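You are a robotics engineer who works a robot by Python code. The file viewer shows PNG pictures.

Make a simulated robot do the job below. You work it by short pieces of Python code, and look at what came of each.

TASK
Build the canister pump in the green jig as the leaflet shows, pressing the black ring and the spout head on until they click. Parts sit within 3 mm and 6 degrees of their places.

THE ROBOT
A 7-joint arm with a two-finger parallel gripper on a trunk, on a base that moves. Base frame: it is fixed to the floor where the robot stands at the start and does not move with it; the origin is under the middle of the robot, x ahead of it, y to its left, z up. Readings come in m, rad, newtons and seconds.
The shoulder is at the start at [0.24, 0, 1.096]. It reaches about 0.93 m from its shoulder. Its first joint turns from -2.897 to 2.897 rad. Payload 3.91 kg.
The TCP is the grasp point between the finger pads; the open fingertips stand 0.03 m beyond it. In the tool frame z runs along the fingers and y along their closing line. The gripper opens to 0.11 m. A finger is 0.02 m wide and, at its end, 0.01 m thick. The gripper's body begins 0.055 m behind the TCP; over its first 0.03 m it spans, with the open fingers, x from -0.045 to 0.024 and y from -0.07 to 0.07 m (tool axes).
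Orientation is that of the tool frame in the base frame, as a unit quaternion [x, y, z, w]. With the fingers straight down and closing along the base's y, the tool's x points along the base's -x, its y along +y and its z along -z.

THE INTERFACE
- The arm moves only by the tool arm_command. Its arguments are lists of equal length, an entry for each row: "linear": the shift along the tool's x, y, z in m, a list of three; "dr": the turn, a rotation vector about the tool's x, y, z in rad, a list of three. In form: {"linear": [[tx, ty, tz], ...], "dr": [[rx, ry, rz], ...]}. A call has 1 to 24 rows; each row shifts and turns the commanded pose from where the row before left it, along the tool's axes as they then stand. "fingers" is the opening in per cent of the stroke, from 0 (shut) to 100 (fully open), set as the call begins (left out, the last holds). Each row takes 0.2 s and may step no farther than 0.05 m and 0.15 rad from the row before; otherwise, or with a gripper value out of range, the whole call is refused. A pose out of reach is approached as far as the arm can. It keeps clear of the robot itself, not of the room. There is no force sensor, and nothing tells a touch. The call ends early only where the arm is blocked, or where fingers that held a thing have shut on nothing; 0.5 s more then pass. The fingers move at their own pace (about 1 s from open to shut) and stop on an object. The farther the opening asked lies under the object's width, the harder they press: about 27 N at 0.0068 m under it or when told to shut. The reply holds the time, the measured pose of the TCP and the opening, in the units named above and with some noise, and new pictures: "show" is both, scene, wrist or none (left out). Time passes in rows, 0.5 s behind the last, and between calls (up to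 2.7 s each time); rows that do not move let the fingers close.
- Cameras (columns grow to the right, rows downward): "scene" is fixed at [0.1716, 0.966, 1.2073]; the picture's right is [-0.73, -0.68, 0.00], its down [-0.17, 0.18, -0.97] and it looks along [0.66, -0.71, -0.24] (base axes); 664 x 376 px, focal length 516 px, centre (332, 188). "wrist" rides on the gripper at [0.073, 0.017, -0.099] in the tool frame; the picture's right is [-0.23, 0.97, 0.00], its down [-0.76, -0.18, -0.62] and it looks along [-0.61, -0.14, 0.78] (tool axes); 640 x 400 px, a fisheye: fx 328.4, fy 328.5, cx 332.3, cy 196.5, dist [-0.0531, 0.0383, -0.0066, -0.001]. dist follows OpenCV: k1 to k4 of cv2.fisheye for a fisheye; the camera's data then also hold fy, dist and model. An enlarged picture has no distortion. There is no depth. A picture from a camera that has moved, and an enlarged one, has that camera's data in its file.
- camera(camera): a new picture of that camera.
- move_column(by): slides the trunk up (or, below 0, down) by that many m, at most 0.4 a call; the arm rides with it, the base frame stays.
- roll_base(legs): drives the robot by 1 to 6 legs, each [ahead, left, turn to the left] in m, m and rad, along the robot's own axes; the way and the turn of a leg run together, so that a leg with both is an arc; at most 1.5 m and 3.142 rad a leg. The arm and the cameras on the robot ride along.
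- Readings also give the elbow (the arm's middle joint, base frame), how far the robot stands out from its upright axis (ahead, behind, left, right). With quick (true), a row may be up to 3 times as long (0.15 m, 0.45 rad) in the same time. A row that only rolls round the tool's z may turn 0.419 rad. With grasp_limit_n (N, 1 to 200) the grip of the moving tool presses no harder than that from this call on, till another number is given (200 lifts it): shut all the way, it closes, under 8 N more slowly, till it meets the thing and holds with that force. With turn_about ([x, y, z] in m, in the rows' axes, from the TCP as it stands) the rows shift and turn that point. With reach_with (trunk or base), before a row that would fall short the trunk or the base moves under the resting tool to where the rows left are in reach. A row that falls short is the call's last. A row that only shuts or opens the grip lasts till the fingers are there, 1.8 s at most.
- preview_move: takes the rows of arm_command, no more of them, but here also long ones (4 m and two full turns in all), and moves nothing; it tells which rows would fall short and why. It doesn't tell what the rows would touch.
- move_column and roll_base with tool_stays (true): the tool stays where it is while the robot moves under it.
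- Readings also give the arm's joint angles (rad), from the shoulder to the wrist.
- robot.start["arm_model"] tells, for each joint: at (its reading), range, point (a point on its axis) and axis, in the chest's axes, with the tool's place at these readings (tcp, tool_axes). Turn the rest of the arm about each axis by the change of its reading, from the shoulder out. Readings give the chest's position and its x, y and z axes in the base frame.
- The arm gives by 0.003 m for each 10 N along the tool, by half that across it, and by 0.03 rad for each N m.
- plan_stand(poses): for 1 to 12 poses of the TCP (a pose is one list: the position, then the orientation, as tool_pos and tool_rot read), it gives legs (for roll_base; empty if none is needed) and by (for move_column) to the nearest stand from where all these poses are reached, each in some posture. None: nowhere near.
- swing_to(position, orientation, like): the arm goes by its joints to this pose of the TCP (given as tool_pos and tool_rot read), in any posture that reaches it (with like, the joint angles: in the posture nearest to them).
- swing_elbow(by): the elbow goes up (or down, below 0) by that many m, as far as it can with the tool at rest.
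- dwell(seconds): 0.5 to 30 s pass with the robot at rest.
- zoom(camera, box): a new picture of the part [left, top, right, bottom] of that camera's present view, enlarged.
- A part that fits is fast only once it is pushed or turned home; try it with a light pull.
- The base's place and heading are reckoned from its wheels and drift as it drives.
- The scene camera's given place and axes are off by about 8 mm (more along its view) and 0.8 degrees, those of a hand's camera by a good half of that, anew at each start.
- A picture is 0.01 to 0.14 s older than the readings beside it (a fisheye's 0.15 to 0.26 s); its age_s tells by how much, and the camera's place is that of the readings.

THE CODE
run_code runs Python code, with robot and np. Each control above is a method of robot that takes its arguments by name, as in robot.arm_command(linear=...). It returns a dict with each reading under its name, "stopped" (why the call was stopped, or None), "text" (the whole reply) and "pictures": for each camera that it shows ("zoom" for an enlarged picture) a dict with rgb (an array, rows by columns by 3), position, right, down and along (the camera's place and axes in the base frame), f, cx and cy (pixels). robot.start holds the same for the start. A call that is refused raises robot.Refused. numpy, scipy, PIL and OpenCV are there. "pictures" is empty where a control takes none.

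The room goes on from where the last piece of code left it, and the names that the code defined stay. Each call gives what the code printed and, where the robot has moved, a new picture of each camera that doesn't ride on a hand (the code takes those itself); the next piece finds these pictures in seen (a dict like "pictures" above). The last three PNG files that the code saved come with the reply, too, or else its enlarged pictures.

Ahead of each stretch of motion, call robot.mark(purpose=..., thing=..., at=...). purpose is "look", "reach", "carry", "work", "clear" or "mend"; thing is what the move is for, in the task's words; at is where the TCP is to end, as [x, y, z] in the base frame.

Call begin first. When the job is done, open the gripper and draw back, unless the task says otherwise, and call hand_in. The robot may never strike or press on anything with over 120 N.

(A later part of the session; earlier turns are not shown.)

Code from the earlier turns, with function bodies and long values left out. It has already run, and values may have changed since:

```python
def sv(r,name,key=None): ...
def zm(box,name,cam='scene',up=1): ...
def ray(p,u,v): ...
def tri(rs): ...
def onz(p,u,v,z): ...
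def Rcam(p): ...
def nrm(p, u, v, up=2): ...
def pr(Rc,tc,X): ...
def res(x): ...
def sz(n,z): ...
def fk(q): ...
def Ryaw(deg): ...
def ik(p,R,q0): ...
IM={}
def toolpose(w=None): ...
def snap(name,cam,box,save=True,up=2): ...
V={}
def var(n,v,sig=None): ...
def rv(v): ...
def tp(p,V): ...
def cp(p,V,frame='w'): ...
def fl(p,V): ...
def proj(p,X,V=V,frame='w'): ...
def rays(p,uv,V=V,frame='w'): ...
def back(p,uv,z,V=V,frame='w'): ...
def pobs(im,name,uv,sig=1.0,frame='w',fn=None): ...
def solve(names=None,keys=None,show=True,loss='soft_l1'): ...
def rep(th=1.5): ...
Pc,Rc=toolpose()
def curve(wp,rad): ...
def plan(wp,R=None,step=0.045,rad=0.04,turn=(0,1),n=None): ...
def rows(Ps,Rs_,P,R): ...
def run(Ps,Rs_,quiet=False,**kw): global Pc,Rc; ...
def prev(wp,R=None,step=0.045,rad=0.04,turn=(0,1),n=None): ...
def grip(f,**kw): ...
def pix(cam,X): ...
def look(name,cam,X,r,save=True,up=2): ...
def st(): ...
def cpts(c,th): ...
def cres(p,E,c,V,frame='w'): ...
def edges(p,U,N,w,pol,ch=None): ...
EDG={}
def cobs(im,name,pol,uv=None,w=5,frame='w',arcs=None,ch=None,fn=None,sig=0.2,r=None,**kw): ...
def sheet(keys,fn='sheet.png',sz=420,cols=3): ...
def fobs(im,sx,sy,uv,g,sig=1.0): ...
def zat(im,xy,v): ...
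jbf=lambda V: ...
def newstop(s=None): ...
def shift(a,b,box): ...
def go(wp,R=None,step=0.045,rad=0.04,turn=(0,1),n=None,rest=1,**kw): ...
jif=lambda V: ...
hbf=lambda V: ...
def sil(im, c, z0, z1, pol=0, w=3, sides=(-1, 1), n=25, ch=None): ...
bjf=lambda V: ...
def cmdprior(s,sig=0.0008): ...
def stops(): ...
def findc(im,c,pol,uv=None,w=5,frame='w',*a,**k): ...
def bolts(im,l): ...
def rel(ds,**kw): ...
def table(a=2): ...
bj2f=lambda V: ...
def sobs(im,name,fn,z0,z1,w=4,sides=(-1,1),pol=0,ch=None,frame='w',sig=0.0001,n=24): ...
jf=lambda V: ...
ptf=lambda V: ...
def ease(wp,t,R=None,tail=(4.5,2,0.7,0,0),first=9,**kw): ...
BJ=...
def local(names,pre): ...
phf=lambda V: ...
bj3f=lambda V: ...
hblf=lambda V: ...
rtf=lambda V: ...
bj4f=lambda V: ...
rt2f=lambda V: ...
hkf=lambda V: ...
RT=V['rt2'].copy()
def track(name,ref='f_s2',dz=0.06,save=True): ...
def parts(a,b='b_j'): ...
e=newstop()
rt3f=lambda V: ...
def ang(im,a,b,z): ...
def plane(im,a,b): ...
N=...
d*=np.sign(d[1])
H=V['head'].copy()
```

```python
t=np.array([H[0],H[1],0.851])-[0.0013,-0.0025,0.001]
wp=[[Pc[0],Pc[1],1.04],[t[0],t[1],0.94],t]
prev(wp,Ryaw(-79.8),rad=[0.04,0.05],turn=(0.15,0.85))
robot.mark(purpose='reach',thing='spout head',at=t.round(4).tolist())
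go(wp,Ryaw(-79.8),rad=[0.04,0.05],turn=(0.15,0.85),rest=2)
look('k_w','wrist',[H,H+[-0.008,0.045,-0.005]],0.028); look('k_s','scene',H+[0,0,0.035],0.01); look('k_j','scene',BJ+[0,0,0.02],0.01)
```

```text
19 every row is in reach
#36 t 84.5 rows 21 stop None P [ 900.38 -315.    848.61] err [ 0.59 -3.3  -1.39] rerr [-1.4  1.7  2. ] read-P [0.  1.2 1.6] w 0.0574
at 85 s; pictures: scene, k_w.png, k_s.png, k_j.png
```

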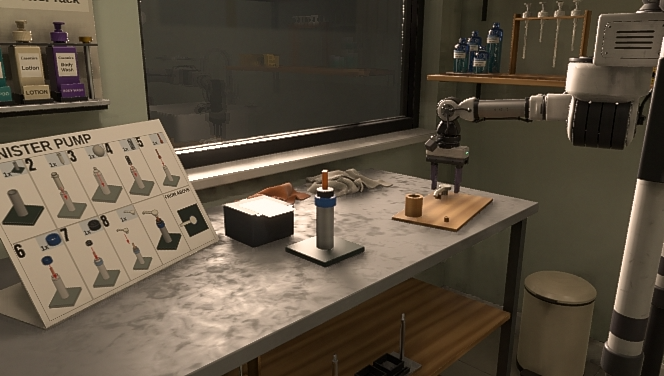

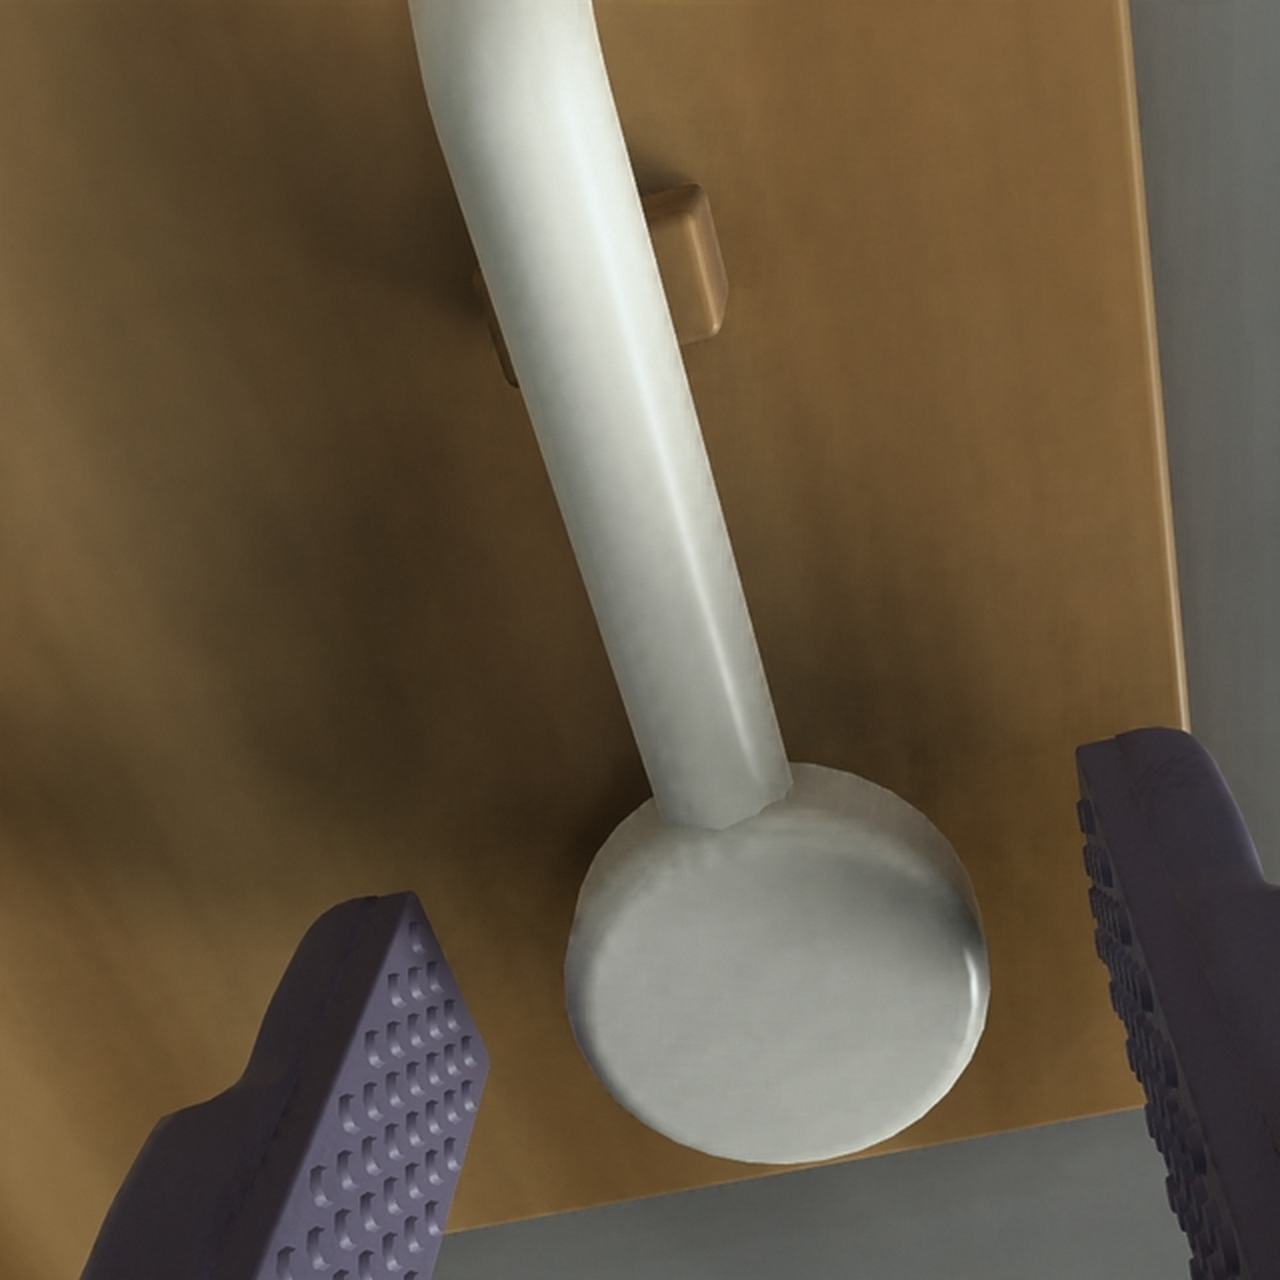

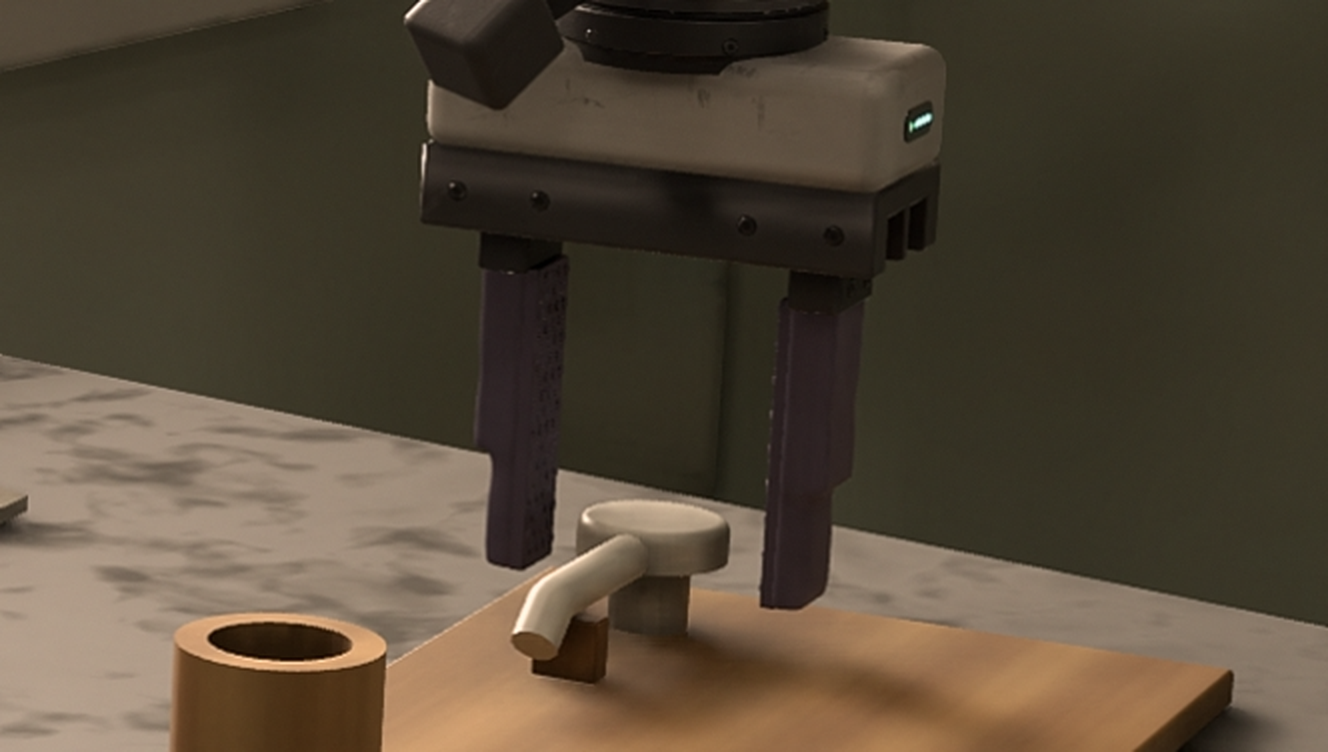

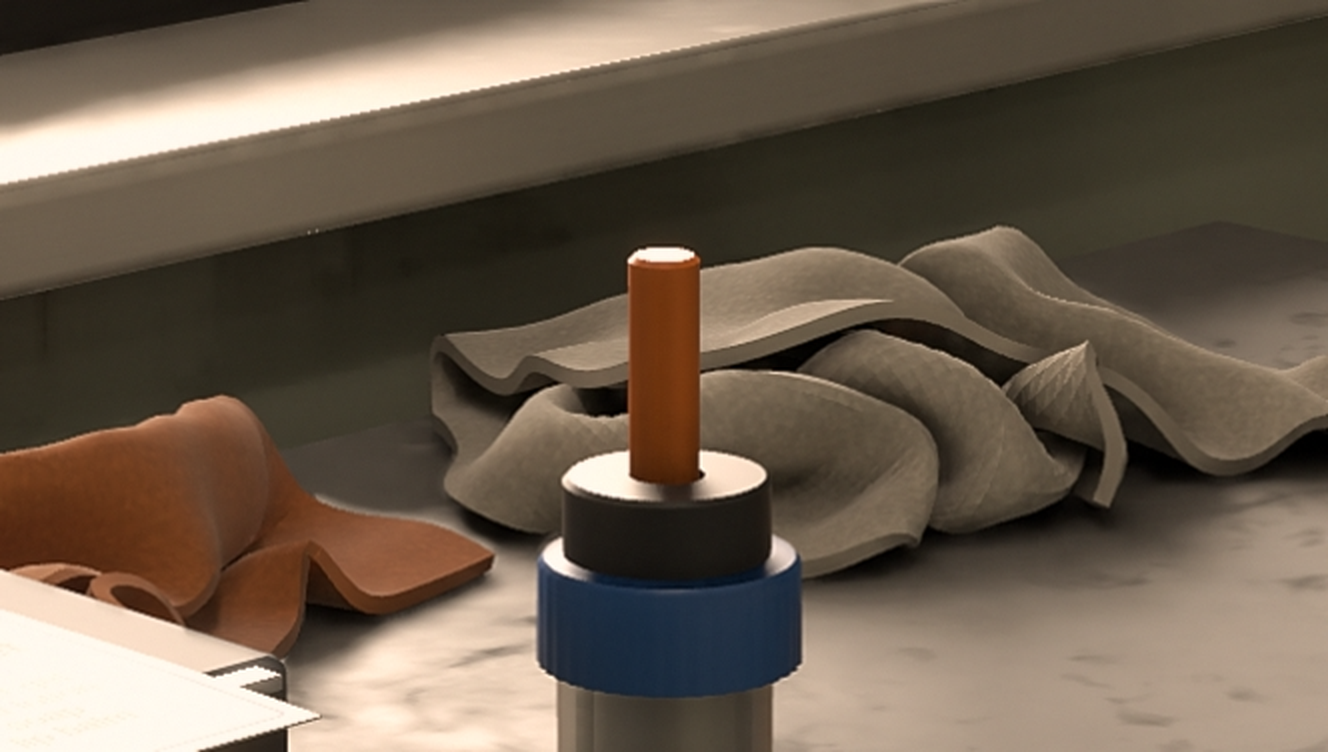

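```python
e=newstop(); bolts('k_s',[(457,190),(540,200),(746,225)])
var('hd',[H[0],H[1],0.8265],[0.001,0.001,0.003]); var('hdr',[0.018,0.0091],[0.0002,0.0003]); hdf=lambda V:np.r_[V['hd'],V['hdr'][0]]
cobs('k_s','hd',-1,None,4,fn=hdf,arcs=[(125,205)],sig=0.3,fixr=True)
sobs('k_s','hds',lambda V:np.r_[V['hd'][:2],V['hdr'][0]],0.828,0.833,n=10); sobs('k_s','hdn',lambda V:np.r_[V['hd'][:2],V['hdr'][1]],0.811,0.816,n=10)
sobs('k_w','hds',lambda V:np.r_[V['hd'][:2],V['hdr'][0]],0.828,0.833,n=10,w=14,ch=[-0.7,0,0.7],pol=-1)
P,R=local([e,'hd','hdr'],'k_')
cobs('k_w','hd',-1,None,8,fn=hdf,arcs=[(-5,75),(130,165)],ch=[-0.7,0,0.7],sig=0.5,fixr=True)
P,R=local([e,'hd','hdr'],'k_'); d=R.T@(V['hd']-P); print('disc bottom in tool',d*1e3)
print('spout dir',ang('k_w',(640,740),(470,235),0.831),ang('k_w',(780,725),(630,155),0.831))
sheet([k for k in EDG if k[0].startswith('k_')],cols=3,sz=420)
```

```text
hd k_s n 13 / 20 rms 0.36 [ 903.84 -314.05  826.5    18.  ]
k_s hds  side-1 n9 off 0.09 side1 n9 off 0.03
k_s hdn  side-1 n9 off -0.33 side1 n10 off 0.30
k_w hds  side-1 n10 off -0.48 side1 n10 off -1.40
cost 20.1
  e36 [-0.08  0.37  2.36  0.14  0.13 -0.25] +- [0.33 0.54 0.22 1.47 1.37 1.49]
  hd [ 901.83 -315.52  826.94] +- [0.33 0.57 0.22]
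  hdr [17.97  9.4 ] +- [0.06 0.07]
  big ('k_s', 'hd') 5.5
tool [ 900.2918 -314.6334  850.9658] fit-cmd [ 0.5088 -2.9294  0.9658] rot [-1.2353  1.827   1.7082]
hd k_w n 16 / 29 rms 0.2 [ 901.68 -314.9   826.94   17.97]
cost 22.5
  e36 [-0.19  0.18  2.46 -0.57  0.77 -0.38] +- [0.32 0.52 0.21 1.45 1.36 1.51]
  hd [ 901.71 -315.29  826.93] +- [0.31 0.55 0.21]
  hdr [17.92  9.4 ] +- [0.06 0.07]
  big ('k_s', 'hd') 5.5
tool [ 900.182  -314.8228  851.0707] fit-cmd [ 0.399  -3.1189  1.0707] rot [-1.9422  2.4677  1.5809]
disc bottom in tool [-0.6982  1.4905 24.1357]
spout dir 101.03724922864572 100.47111061597548
at 85 s; pictures: sheet.png
```

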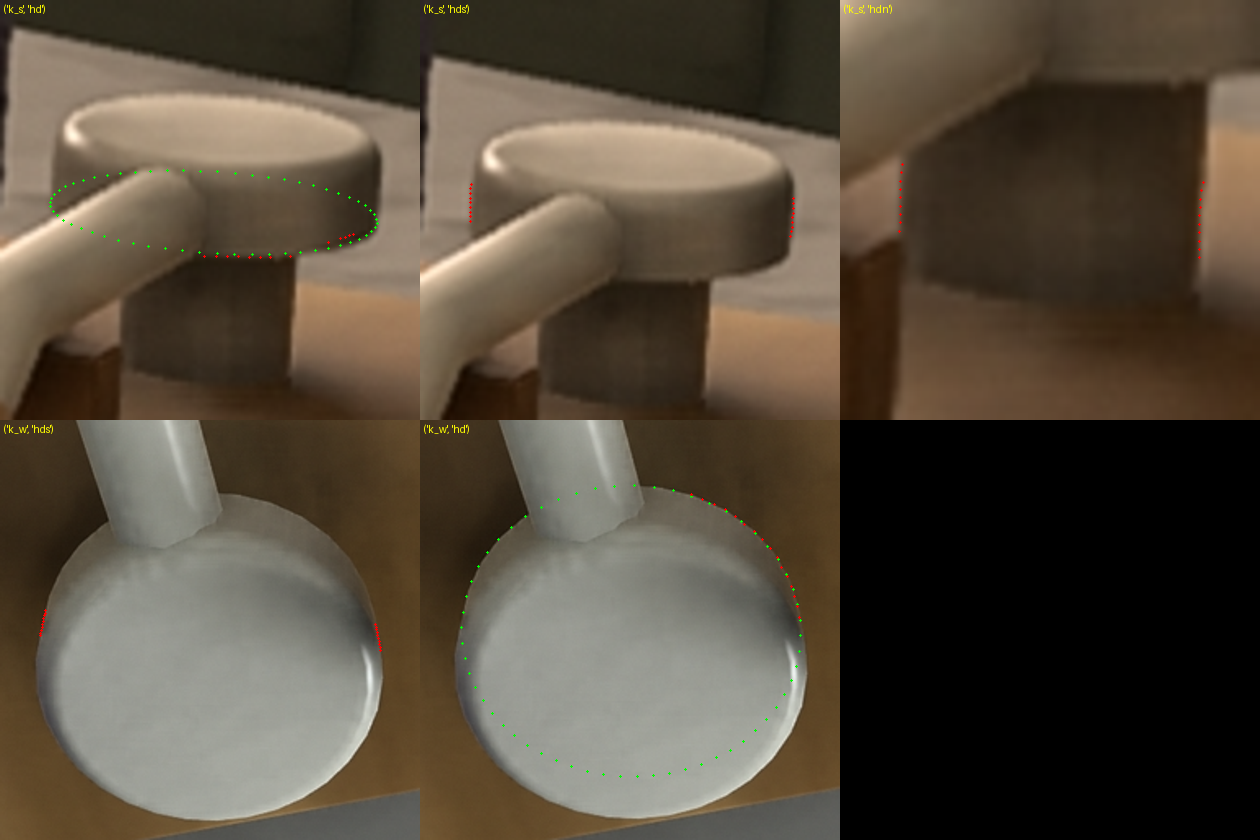

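```python
r=rel([[1.4,-0.4,0]]*6,fingers=0)
look('l_w','wrist',[H,H+[-0.008,0.045,-0.005]],0.028); look('l_s','scene',H+[0,0,0.035],0.01)
```

```text
#37 t 85.8 rows 6 stop None P [ 901.58 -315.88  850.26] err [ 0.4  -3.77  0.26] rerr [-2.3 -1.5 -0.9] read-P [-0.7  0.7  1.8] w 0.0341
at 86 s; pictures: scene, l_w.png, l_s.png
```

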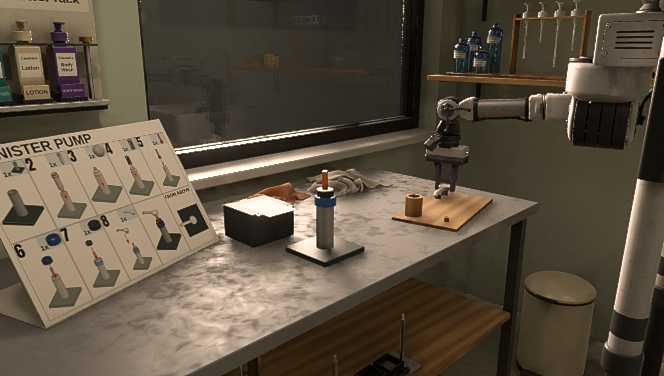

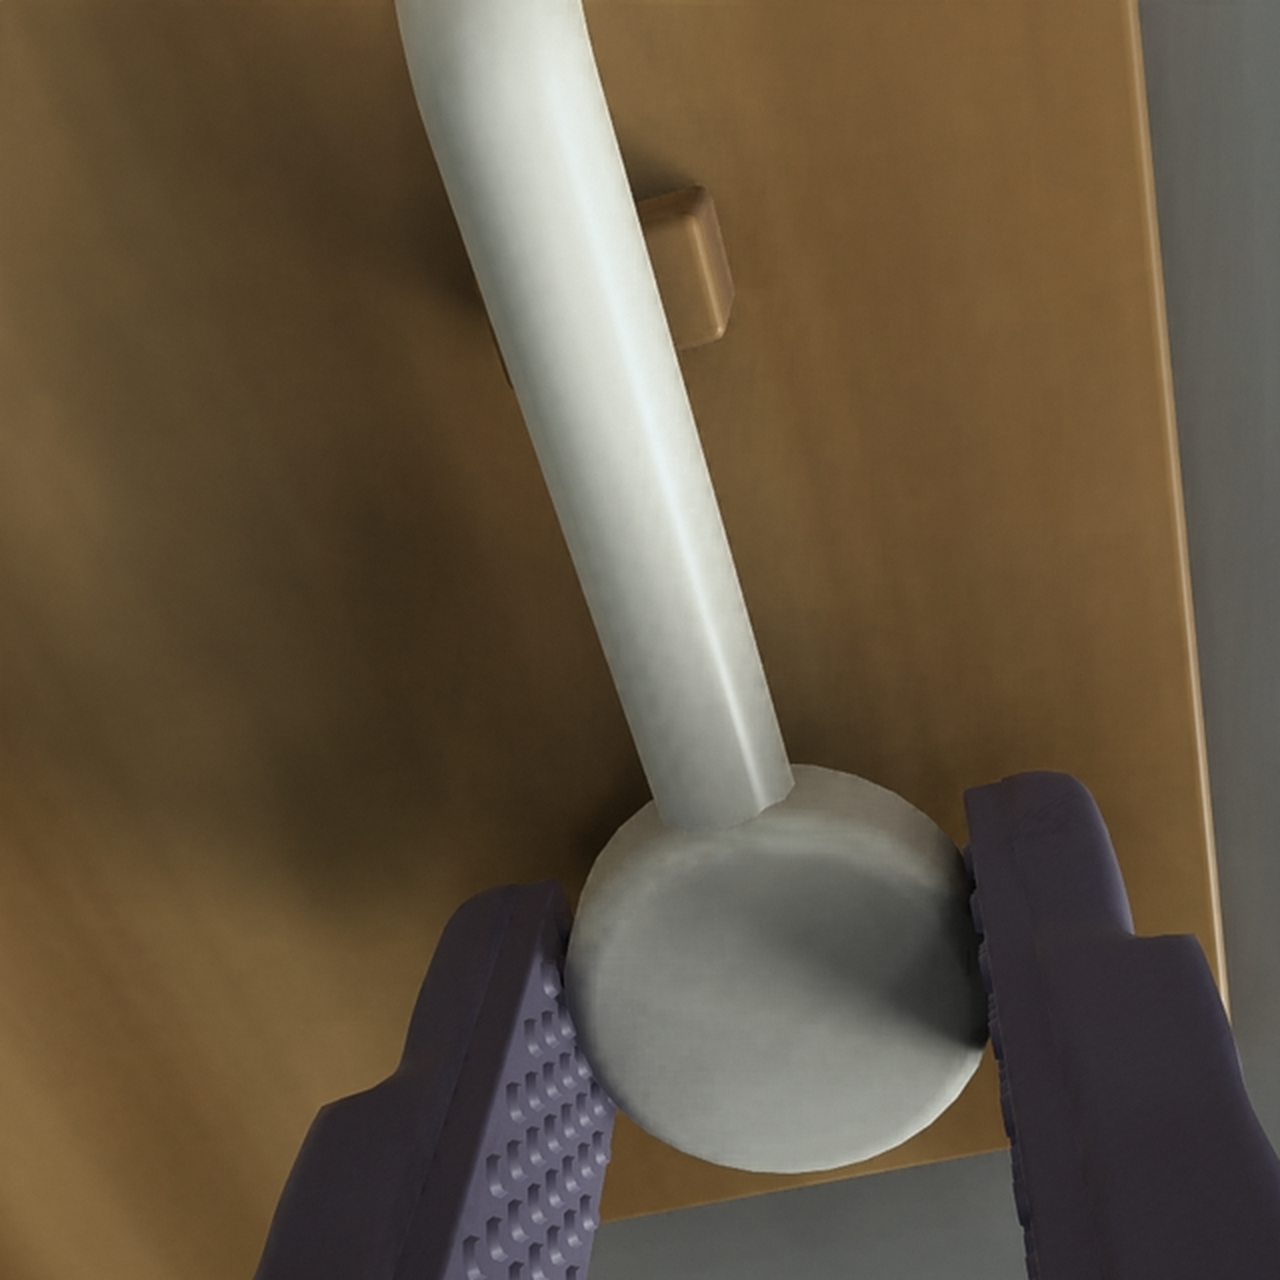

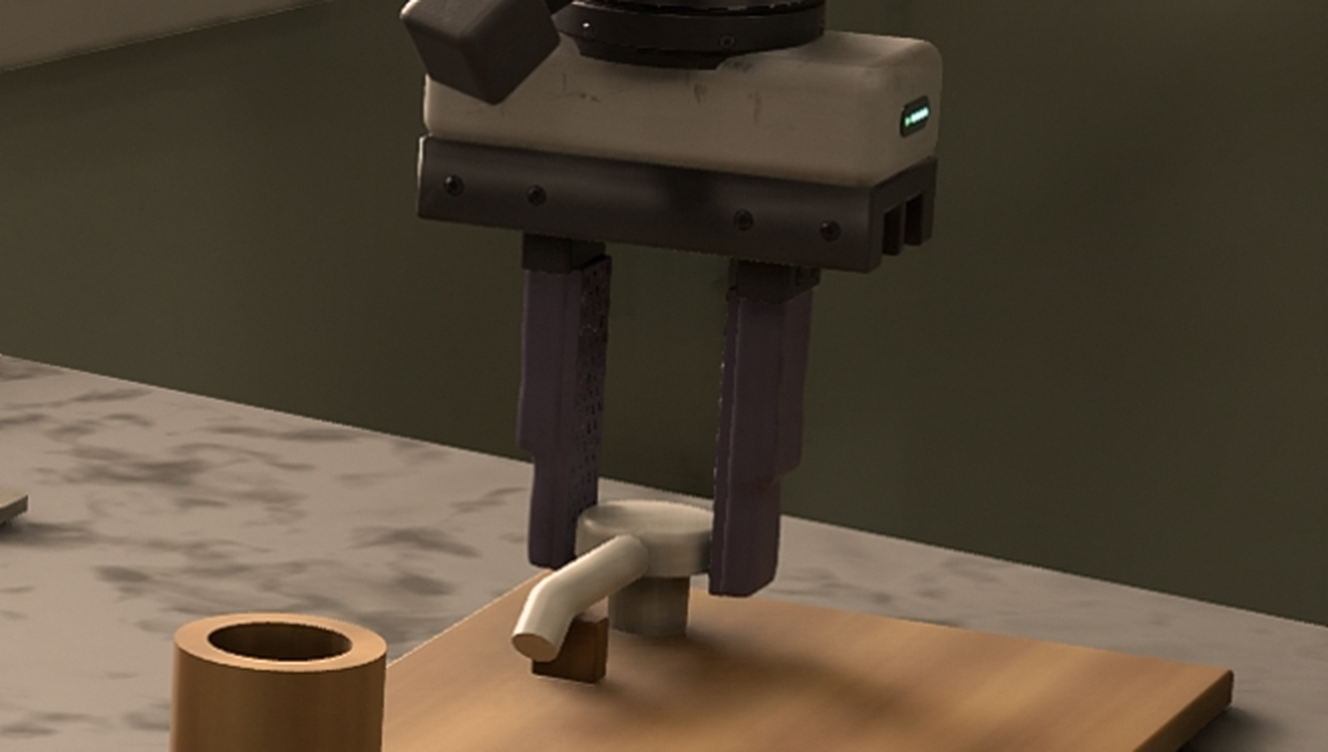

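```python
e=newstop(); bolts('l_s',[(453,185),(536,195),(743,220)]); P,R=local([e],'l_')
var('hh',[0,0,P[2]-V['hd'][2]],[0.003,0.0003,0.0002]); hhf=lambda V:np.r_[V['hh'],V['hdr'][0]]
cobs('l_w','hh',-1,None,8,'t',fn=hhf,arcs=[(-65,-28),(25,80)],ch=[-0.7,0,0.7],sig=0.5,fixr=True); solve(['hh'],[('l_w','hh')])
hh=V['hh'].copy(); NB=P[2]-0.8095
X=back(IM['l_w'],np.array([[638,740],[468,235],[780,725],[622,150]])/2,hh[2]-0.004,V,'t'); a=np.degrees([np.arctan2(*(X[1]-X[0])[1::-1]),np.arctan2(*(X[3]-X[2])[1::-1])]); print('spout in tool',a,'neck bottom',NB)
yaw=88.5-180+a.mean(); Rh=Ryaw(yaw); dd=Rh@[np.cos(np.radians(a.mean())),np.sin(np.radians(a.mean())),0]; print(yaw,np.degrees(np.arctan2(dd[1],dd[0])))
RT=V['rt3'].copy(); t=RT+[0,0,0.003]-Rh@[hh[0],hh[1],NB]-[0.0016,-0.0019,0.0008]; print(t)
assert abs(a.mean())<4 and np.abs(hh[:2]).max()<0.002 and 0.040<NB<0.045
robot.mark(purpose='carry',thing='spout head',at=t.round(4).tolist())
Ps,Rs_=plan([[Pc[0],Pc[1],1.03],[t[0],t[1],1.066],t+[0,0,0.011]],Rh,rad=[0.13,0.032],step=0.048,turn=(0.12,0.85))
tail=[t+[0,0,z*1e-3] for z in (5.5,2.3,0.6,0,0)]
run(list(Ps)+tail,list(Rs_)+[Rh]*len(tail))
look('m_w','wrist',[BJ-[0,0,0.06],RT+[0,0,0.03]],0.022); look('m_s','scene',BJ+[0,0,0.04],0.01); look('m_s2','scene',BJ+[0,0,0.11],0.01)
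```

```text
cost 2.3
  e37 [ 0.59  0.09  1.48  0.08  0.21 -0.03] +- [0.4  0.62 0.23 1.49 1.45 1.49]
tool [ 902.1751 -315.7928  851.7398] fit-cmd [ 0.9921 -3.6889  1.7398] rot [-2.1968 -1.3076 -0.8949]
hh l_w n 12 / 24 rms 0.27 [ 0.39  0.08 24.81 17.92]
cost 0.3
  hh [ 0.41  0.07 24.81] +- [0.15 0.11 0.2 ]
spout in tool [-0.3563 -0.3627] neck bottom 0.042239841181561544
-91.8594626394771 88.5
[0.8661 0.229  1.022 ]
#38 t 90.5 rows 23 stop None P [ 868.81  226.6  1023.7 ] err [ 2.69 -2.43  1.72] rerr [-0.4 -1.2 -2.1] read-P [-0.1  1.4 -0.9] w 0.0341
at 91 s; pictures: scene, m_w.png, m_s.png, m_s2.png
```

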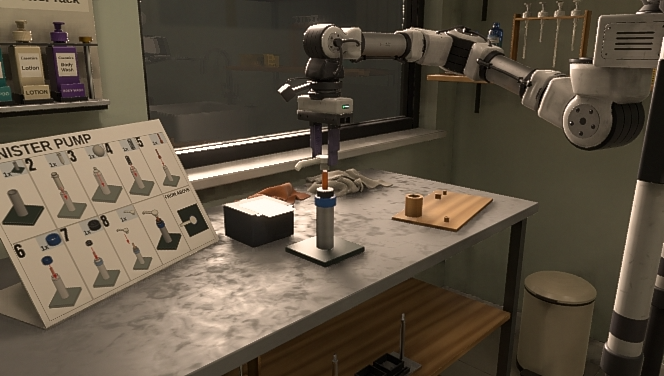

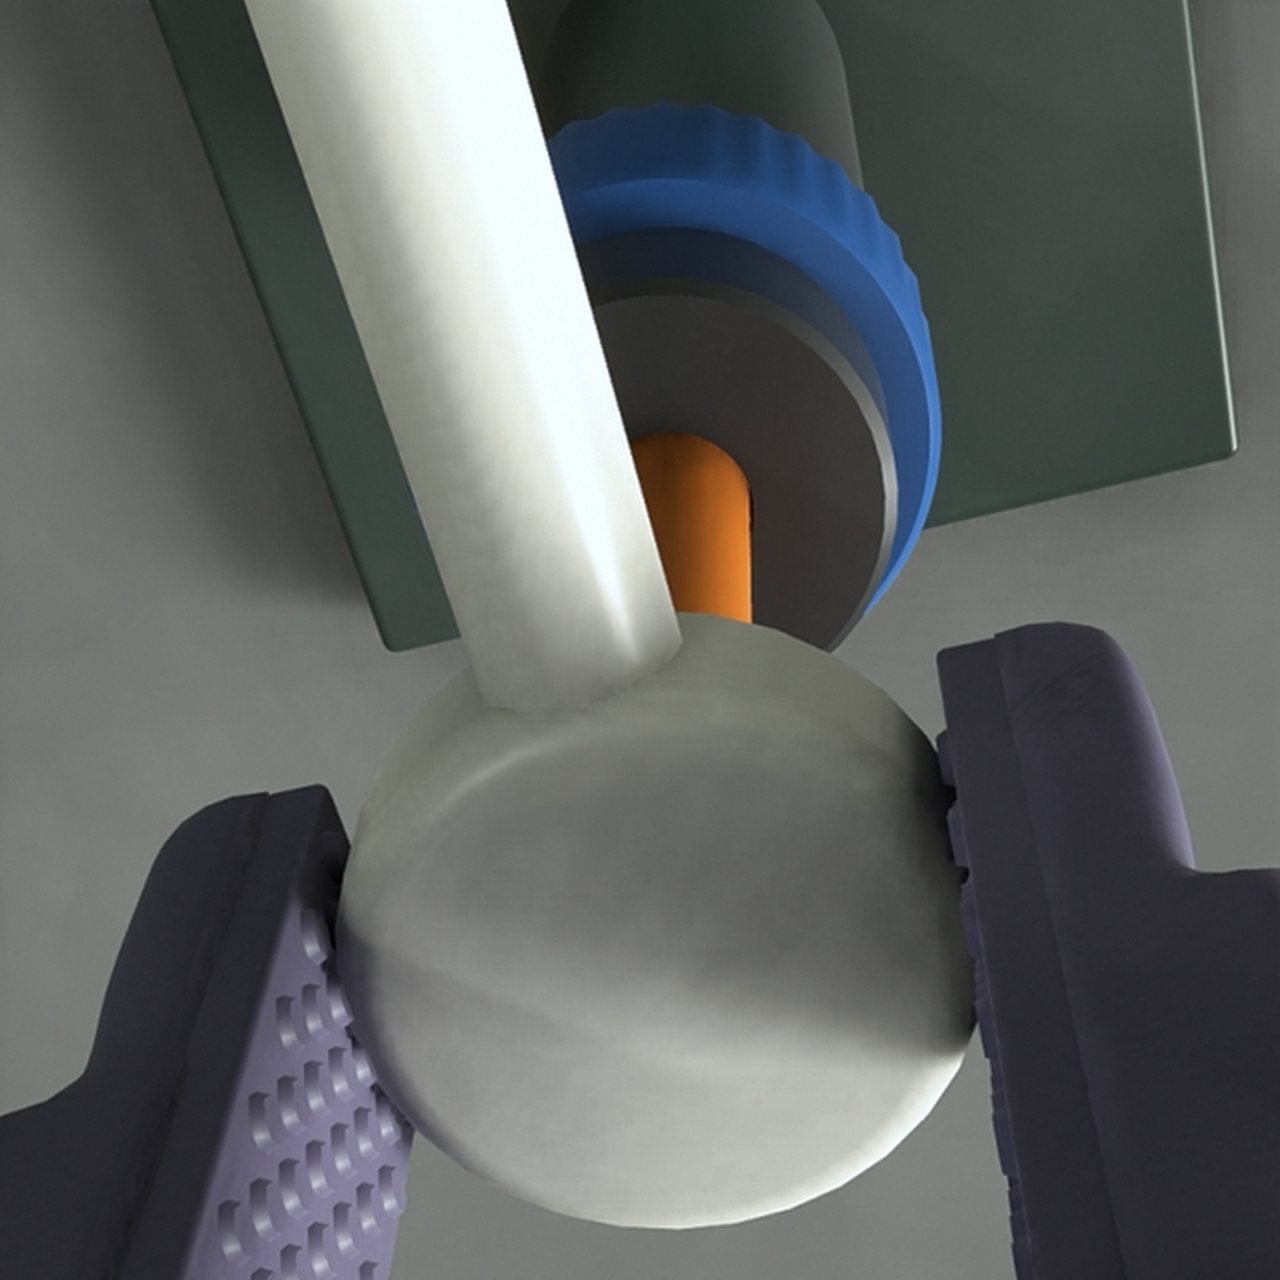

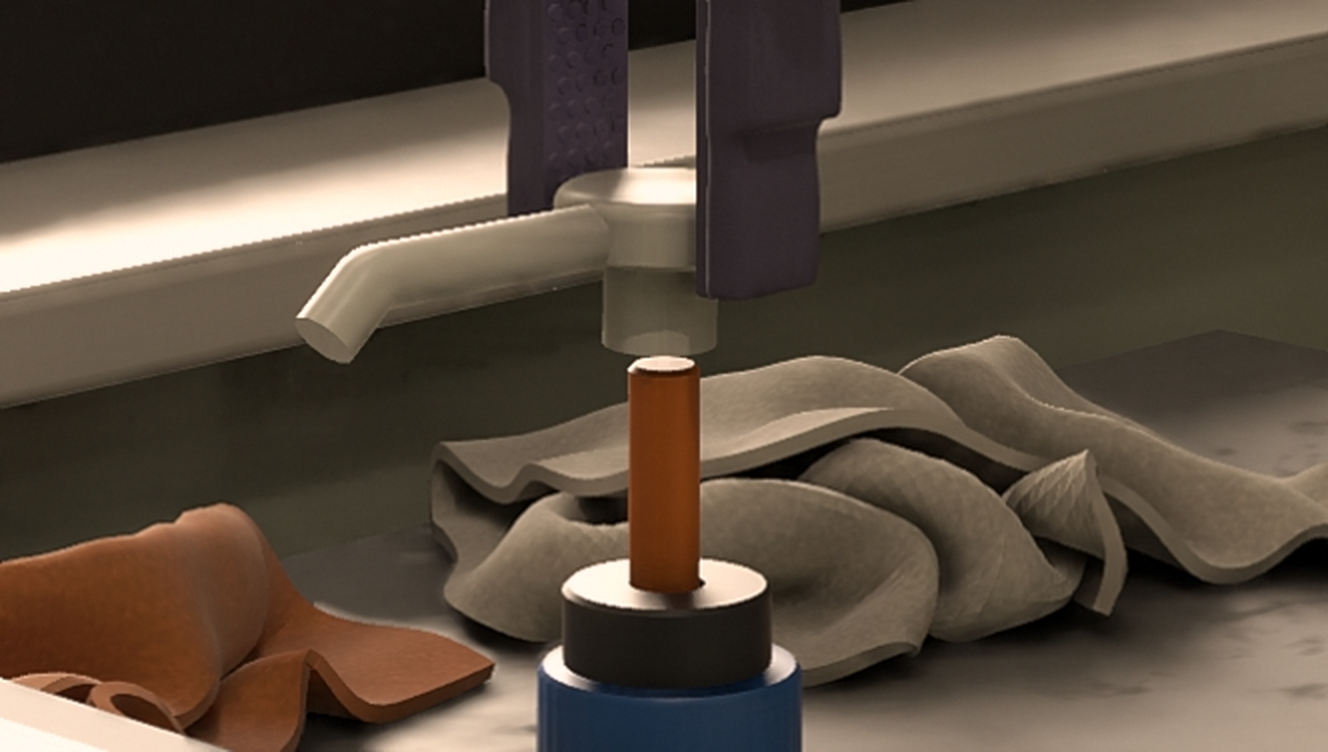

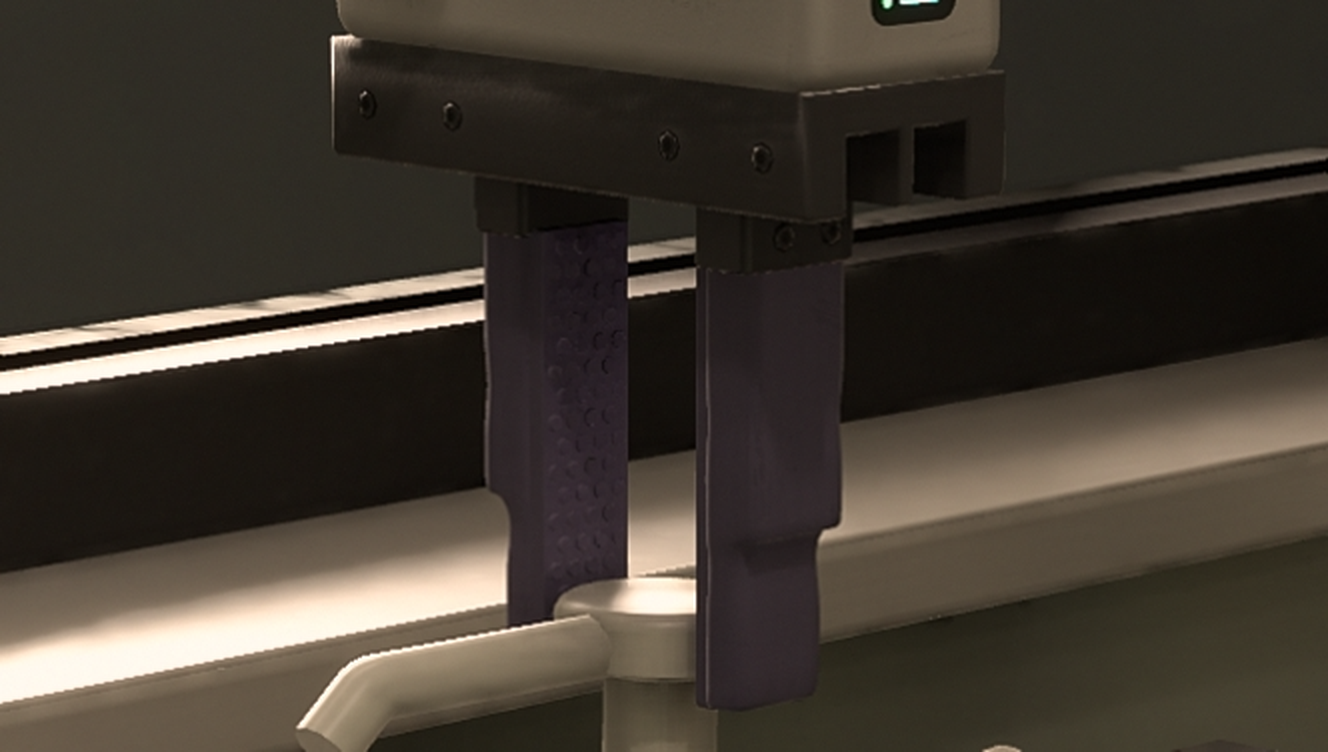

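```python
e=newstop(); bolts('m_s2',[(367,103),(452,115),(669,144)])
sobs('m_w','rod',lambda V:np.r_[V['rt3'][:2],V['pr'][1]],0.946,0.962,w=8,sides=(-1,),pol=-1,ch=[1,0,0]); sobs('m_w','jigs',jf,0.83,0.86,w=8,sides=(-1,))
sobs('m_s','neck',lambda V:np.r_[V['hh'][:2],V['hdr'][1]],0.036,0.041,frame='t',n=12)
cobs('m_w','hh',0,None,4,'t',fn=hhf,arcs=[(-70,-25),(25,75)],sig=0.5,fixr=True)
P,R=local([e,'hh','hdr'],'m_'); c=P+R@np.r_[V['hh'][:2],NB]; print('socket - rod top',(c-RT)*1e3)
sil('m_s',[RT[0],RT[1],0.0095],0.9825,0.987,n=10); sil('m_s',[RT[0],RT[1],0.006],0.968,0.975,n=10)
look('m_peg','scene',H-[0,0,0.01],0.01)
sheet([k for k in EDG if k[0].startswith('m_')],cols=4,sz=350)
```

```text
m_w rod  side-1 n24 off -0.62
m_w jigs  side-1 n24 off -0.63
m_s neck  side-1 n7 off 0.17 side1 n7 off 0.67
hh m_w n 17 / 25 rms 0.3 [ 0.31  0.11 24.81 17.92]
cost 3.5
  e38 [-0.27  1.11 -0.18 -0.04  1.44  0.02] +- [0.11 0.17 0.12 1.36 0.85 1.44]
  hh [ 0.27  0.1  24.8 ] +- [0.15 0.06 0.18]
  hdr [17.96  9.61] +- [0.1  0.07]
tool [ 868.5431  227.7019 1023.5224] fit-cmd [ 2.4239 -1.322   1.5367] rot [-0.4086  0.1915 -2.1018]
socket - rod top [0.8399 0.4166 3.7366]
m_s z 0.983-0.987 lat -0.90 r 9.62 -10.52(0.10,10) 8.72(0.09,10) l [-0.7279 -0.6857]
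m_s z 0.968-0.975 lat -0.15 r 6.07 -6.22(0.21,10) 5.92(0.02,10) l [-0.7279 -0.6857]
at 91 s; pictures: m_peg.png, sheet.png
```

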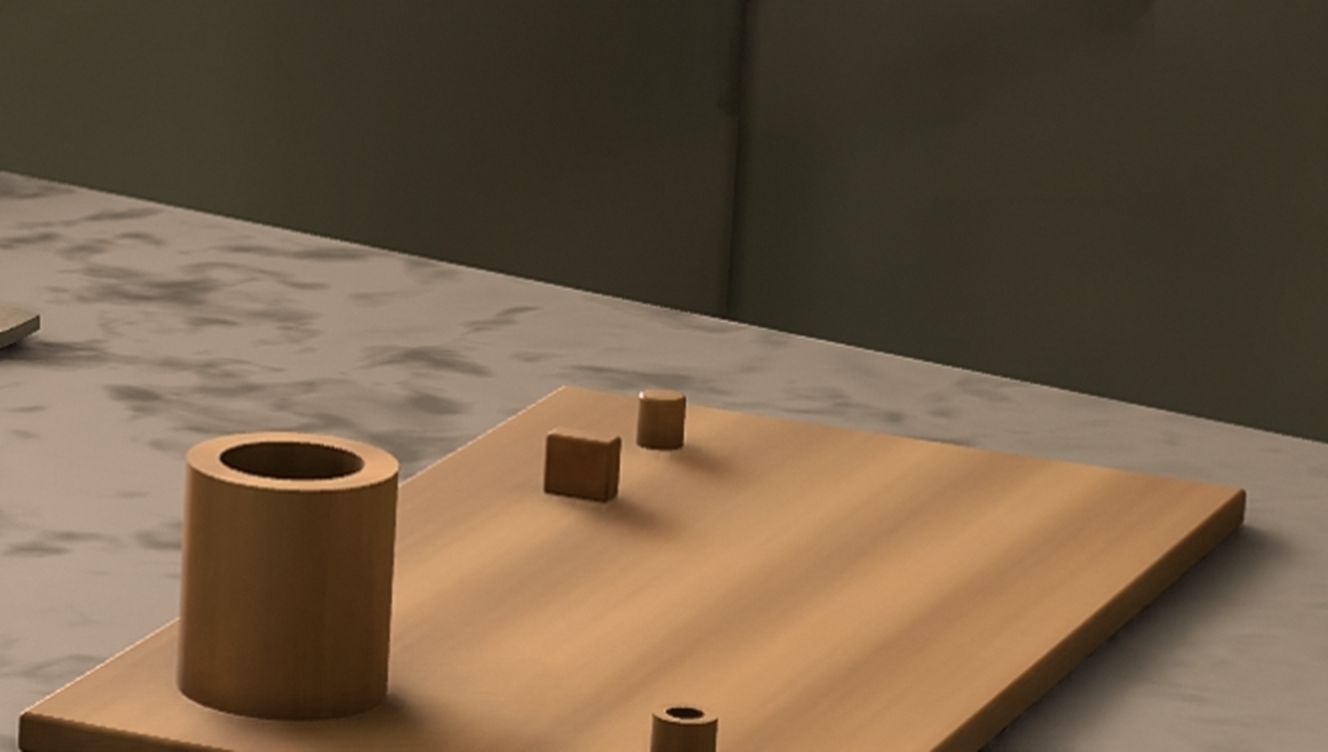

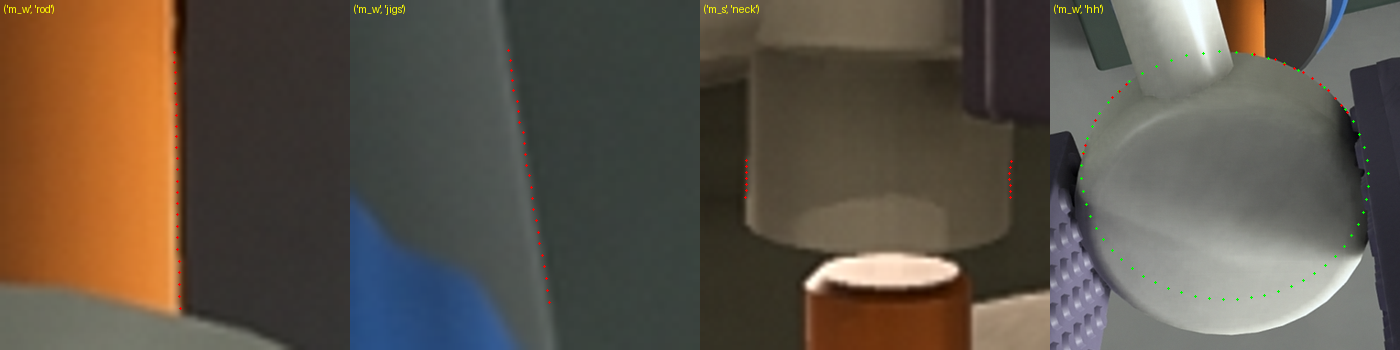

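```python
robot.mark(purpose='work',thing='spout head',at=[0.8678,0.2273,1.004])
rel([[-0.7,-0.3,-z] for z in (1,2.7,5,8)])
z=track('n_s2','m_s2',0.11,save=False)
if z-Pc[2]<0.0032:
    rel([[0,0,-z] for z in (3,6.5,9.5,12,14,14,14)])
    z=track('n_s2','m_s2',0.11,save=False)
print('engaged',(RT[2]-(z-NB))*1e3)
look('n_s','scene',BJ+[0,0,0.04],0.01); look('n_w','wrist',[BJ-[0,0,0.06],RT+[0,0,0.015]],0.022);
```

```text
#39 t 91.6 rows 4 stop None P [ 866.89  226.94 1016.64] err [ 1.47 -1.78  2.66] rerr [-0.9 -1.  -2.1] read-P [ 1.1 -0.1 -0.6] w 0.0341
match 0.975 lat 1.27 TCP z 1016.53 cmd z 1013.99  over 2.54
#40 t 93.1 rows 7 stop None P [ 867.18  226.47 1006.64] err [ 1.76 -2.26  6.65] rerr [ 0.4 -1.9 -2.1] read-P [-0.6  2.   0.2] w 0.0341
match 0.967 lat 1.35 TCP z 1005.37 cmd z 999.99  over 5.38
engaged 14.418689257722605
at 93 s; pictures: scene, n_s.png, n_w.png
```

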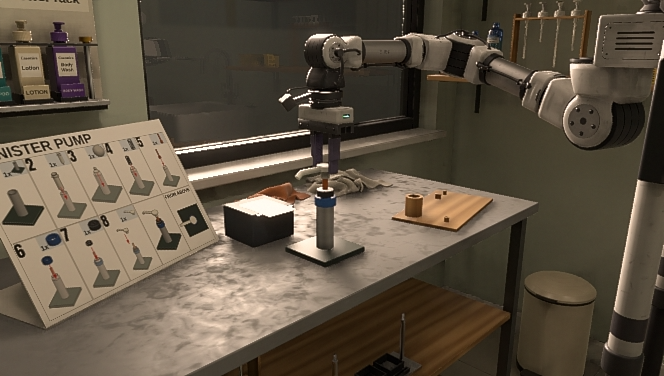

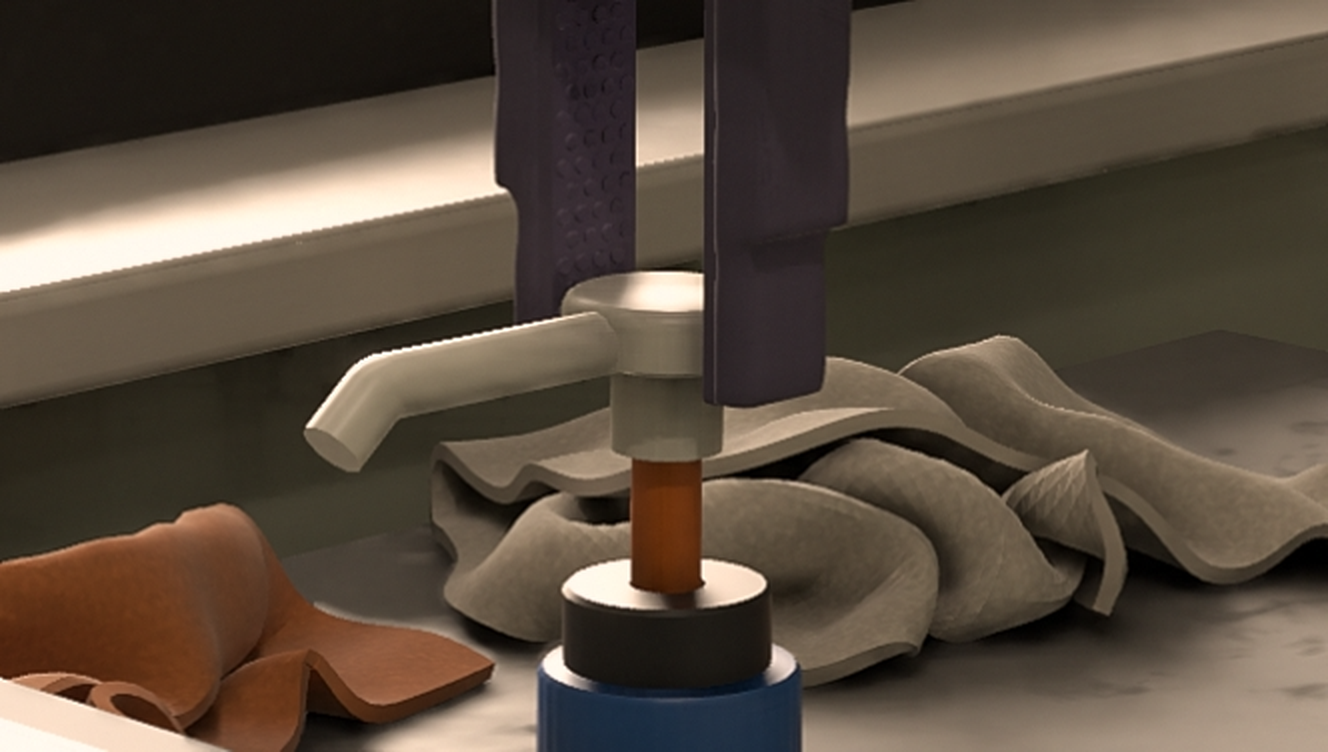

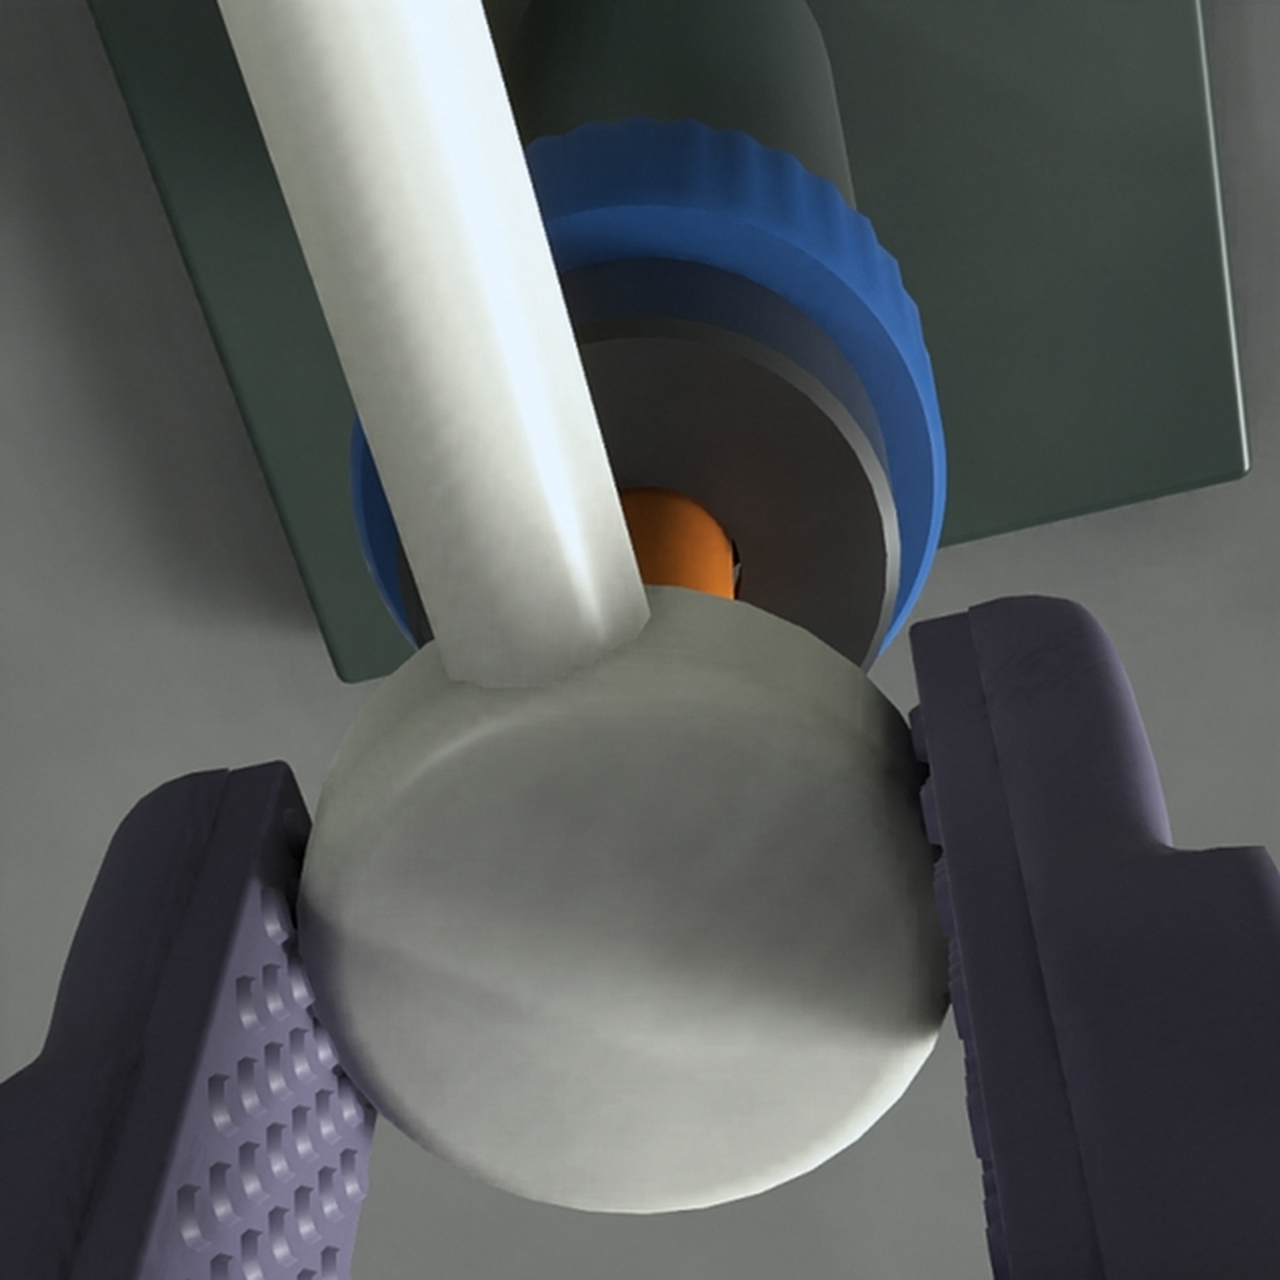

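```python
rel([[0.1,0.2,-z] for z in (2.5,5,5,5,5)])
z=track('o_s2','m_s2',0.11,save=False); print('engaged',(RT[2]-(z-NB))*1e3)
look('o_s','scene',BJ+[0,0,0.025],0.01); look('o_w','wrist',[BJ-[0,0,0.06],RT+[0,0,0.015]],0.022,save=False)
for im in ('m_w','n_w','o_w'): findc(im,hhf(V),0,None,6,'t',arcs=[(-70,-25),(25,75)],fixr=True)
```

```text
#41 t 94.2 rows 5 stop None P [ 866.63  226.78 1004.63] err [ 1.11 -2.14  9.65] rerr [ 2.6 -4.  -1.5] read-P [ 0.8  1.5 -0.8] w 0.0341
match 0.967 lat 1.91 TCP z 1004.42 cmd z 994.99  over 9.44
engaged 15.361995001196394
m_w n 17 / 25 rms 0.3 [ 0.26  0.1  24.8  17.96]
n_w n 19 / 25 rms 0.22 [ 0.26  0.1  24.8  17.96]
o_w n 20 / 25 rms 0.22 [ 0.28  0.09 24.8  17.96]
at 94 s; pictures: scene, o_s.png
```

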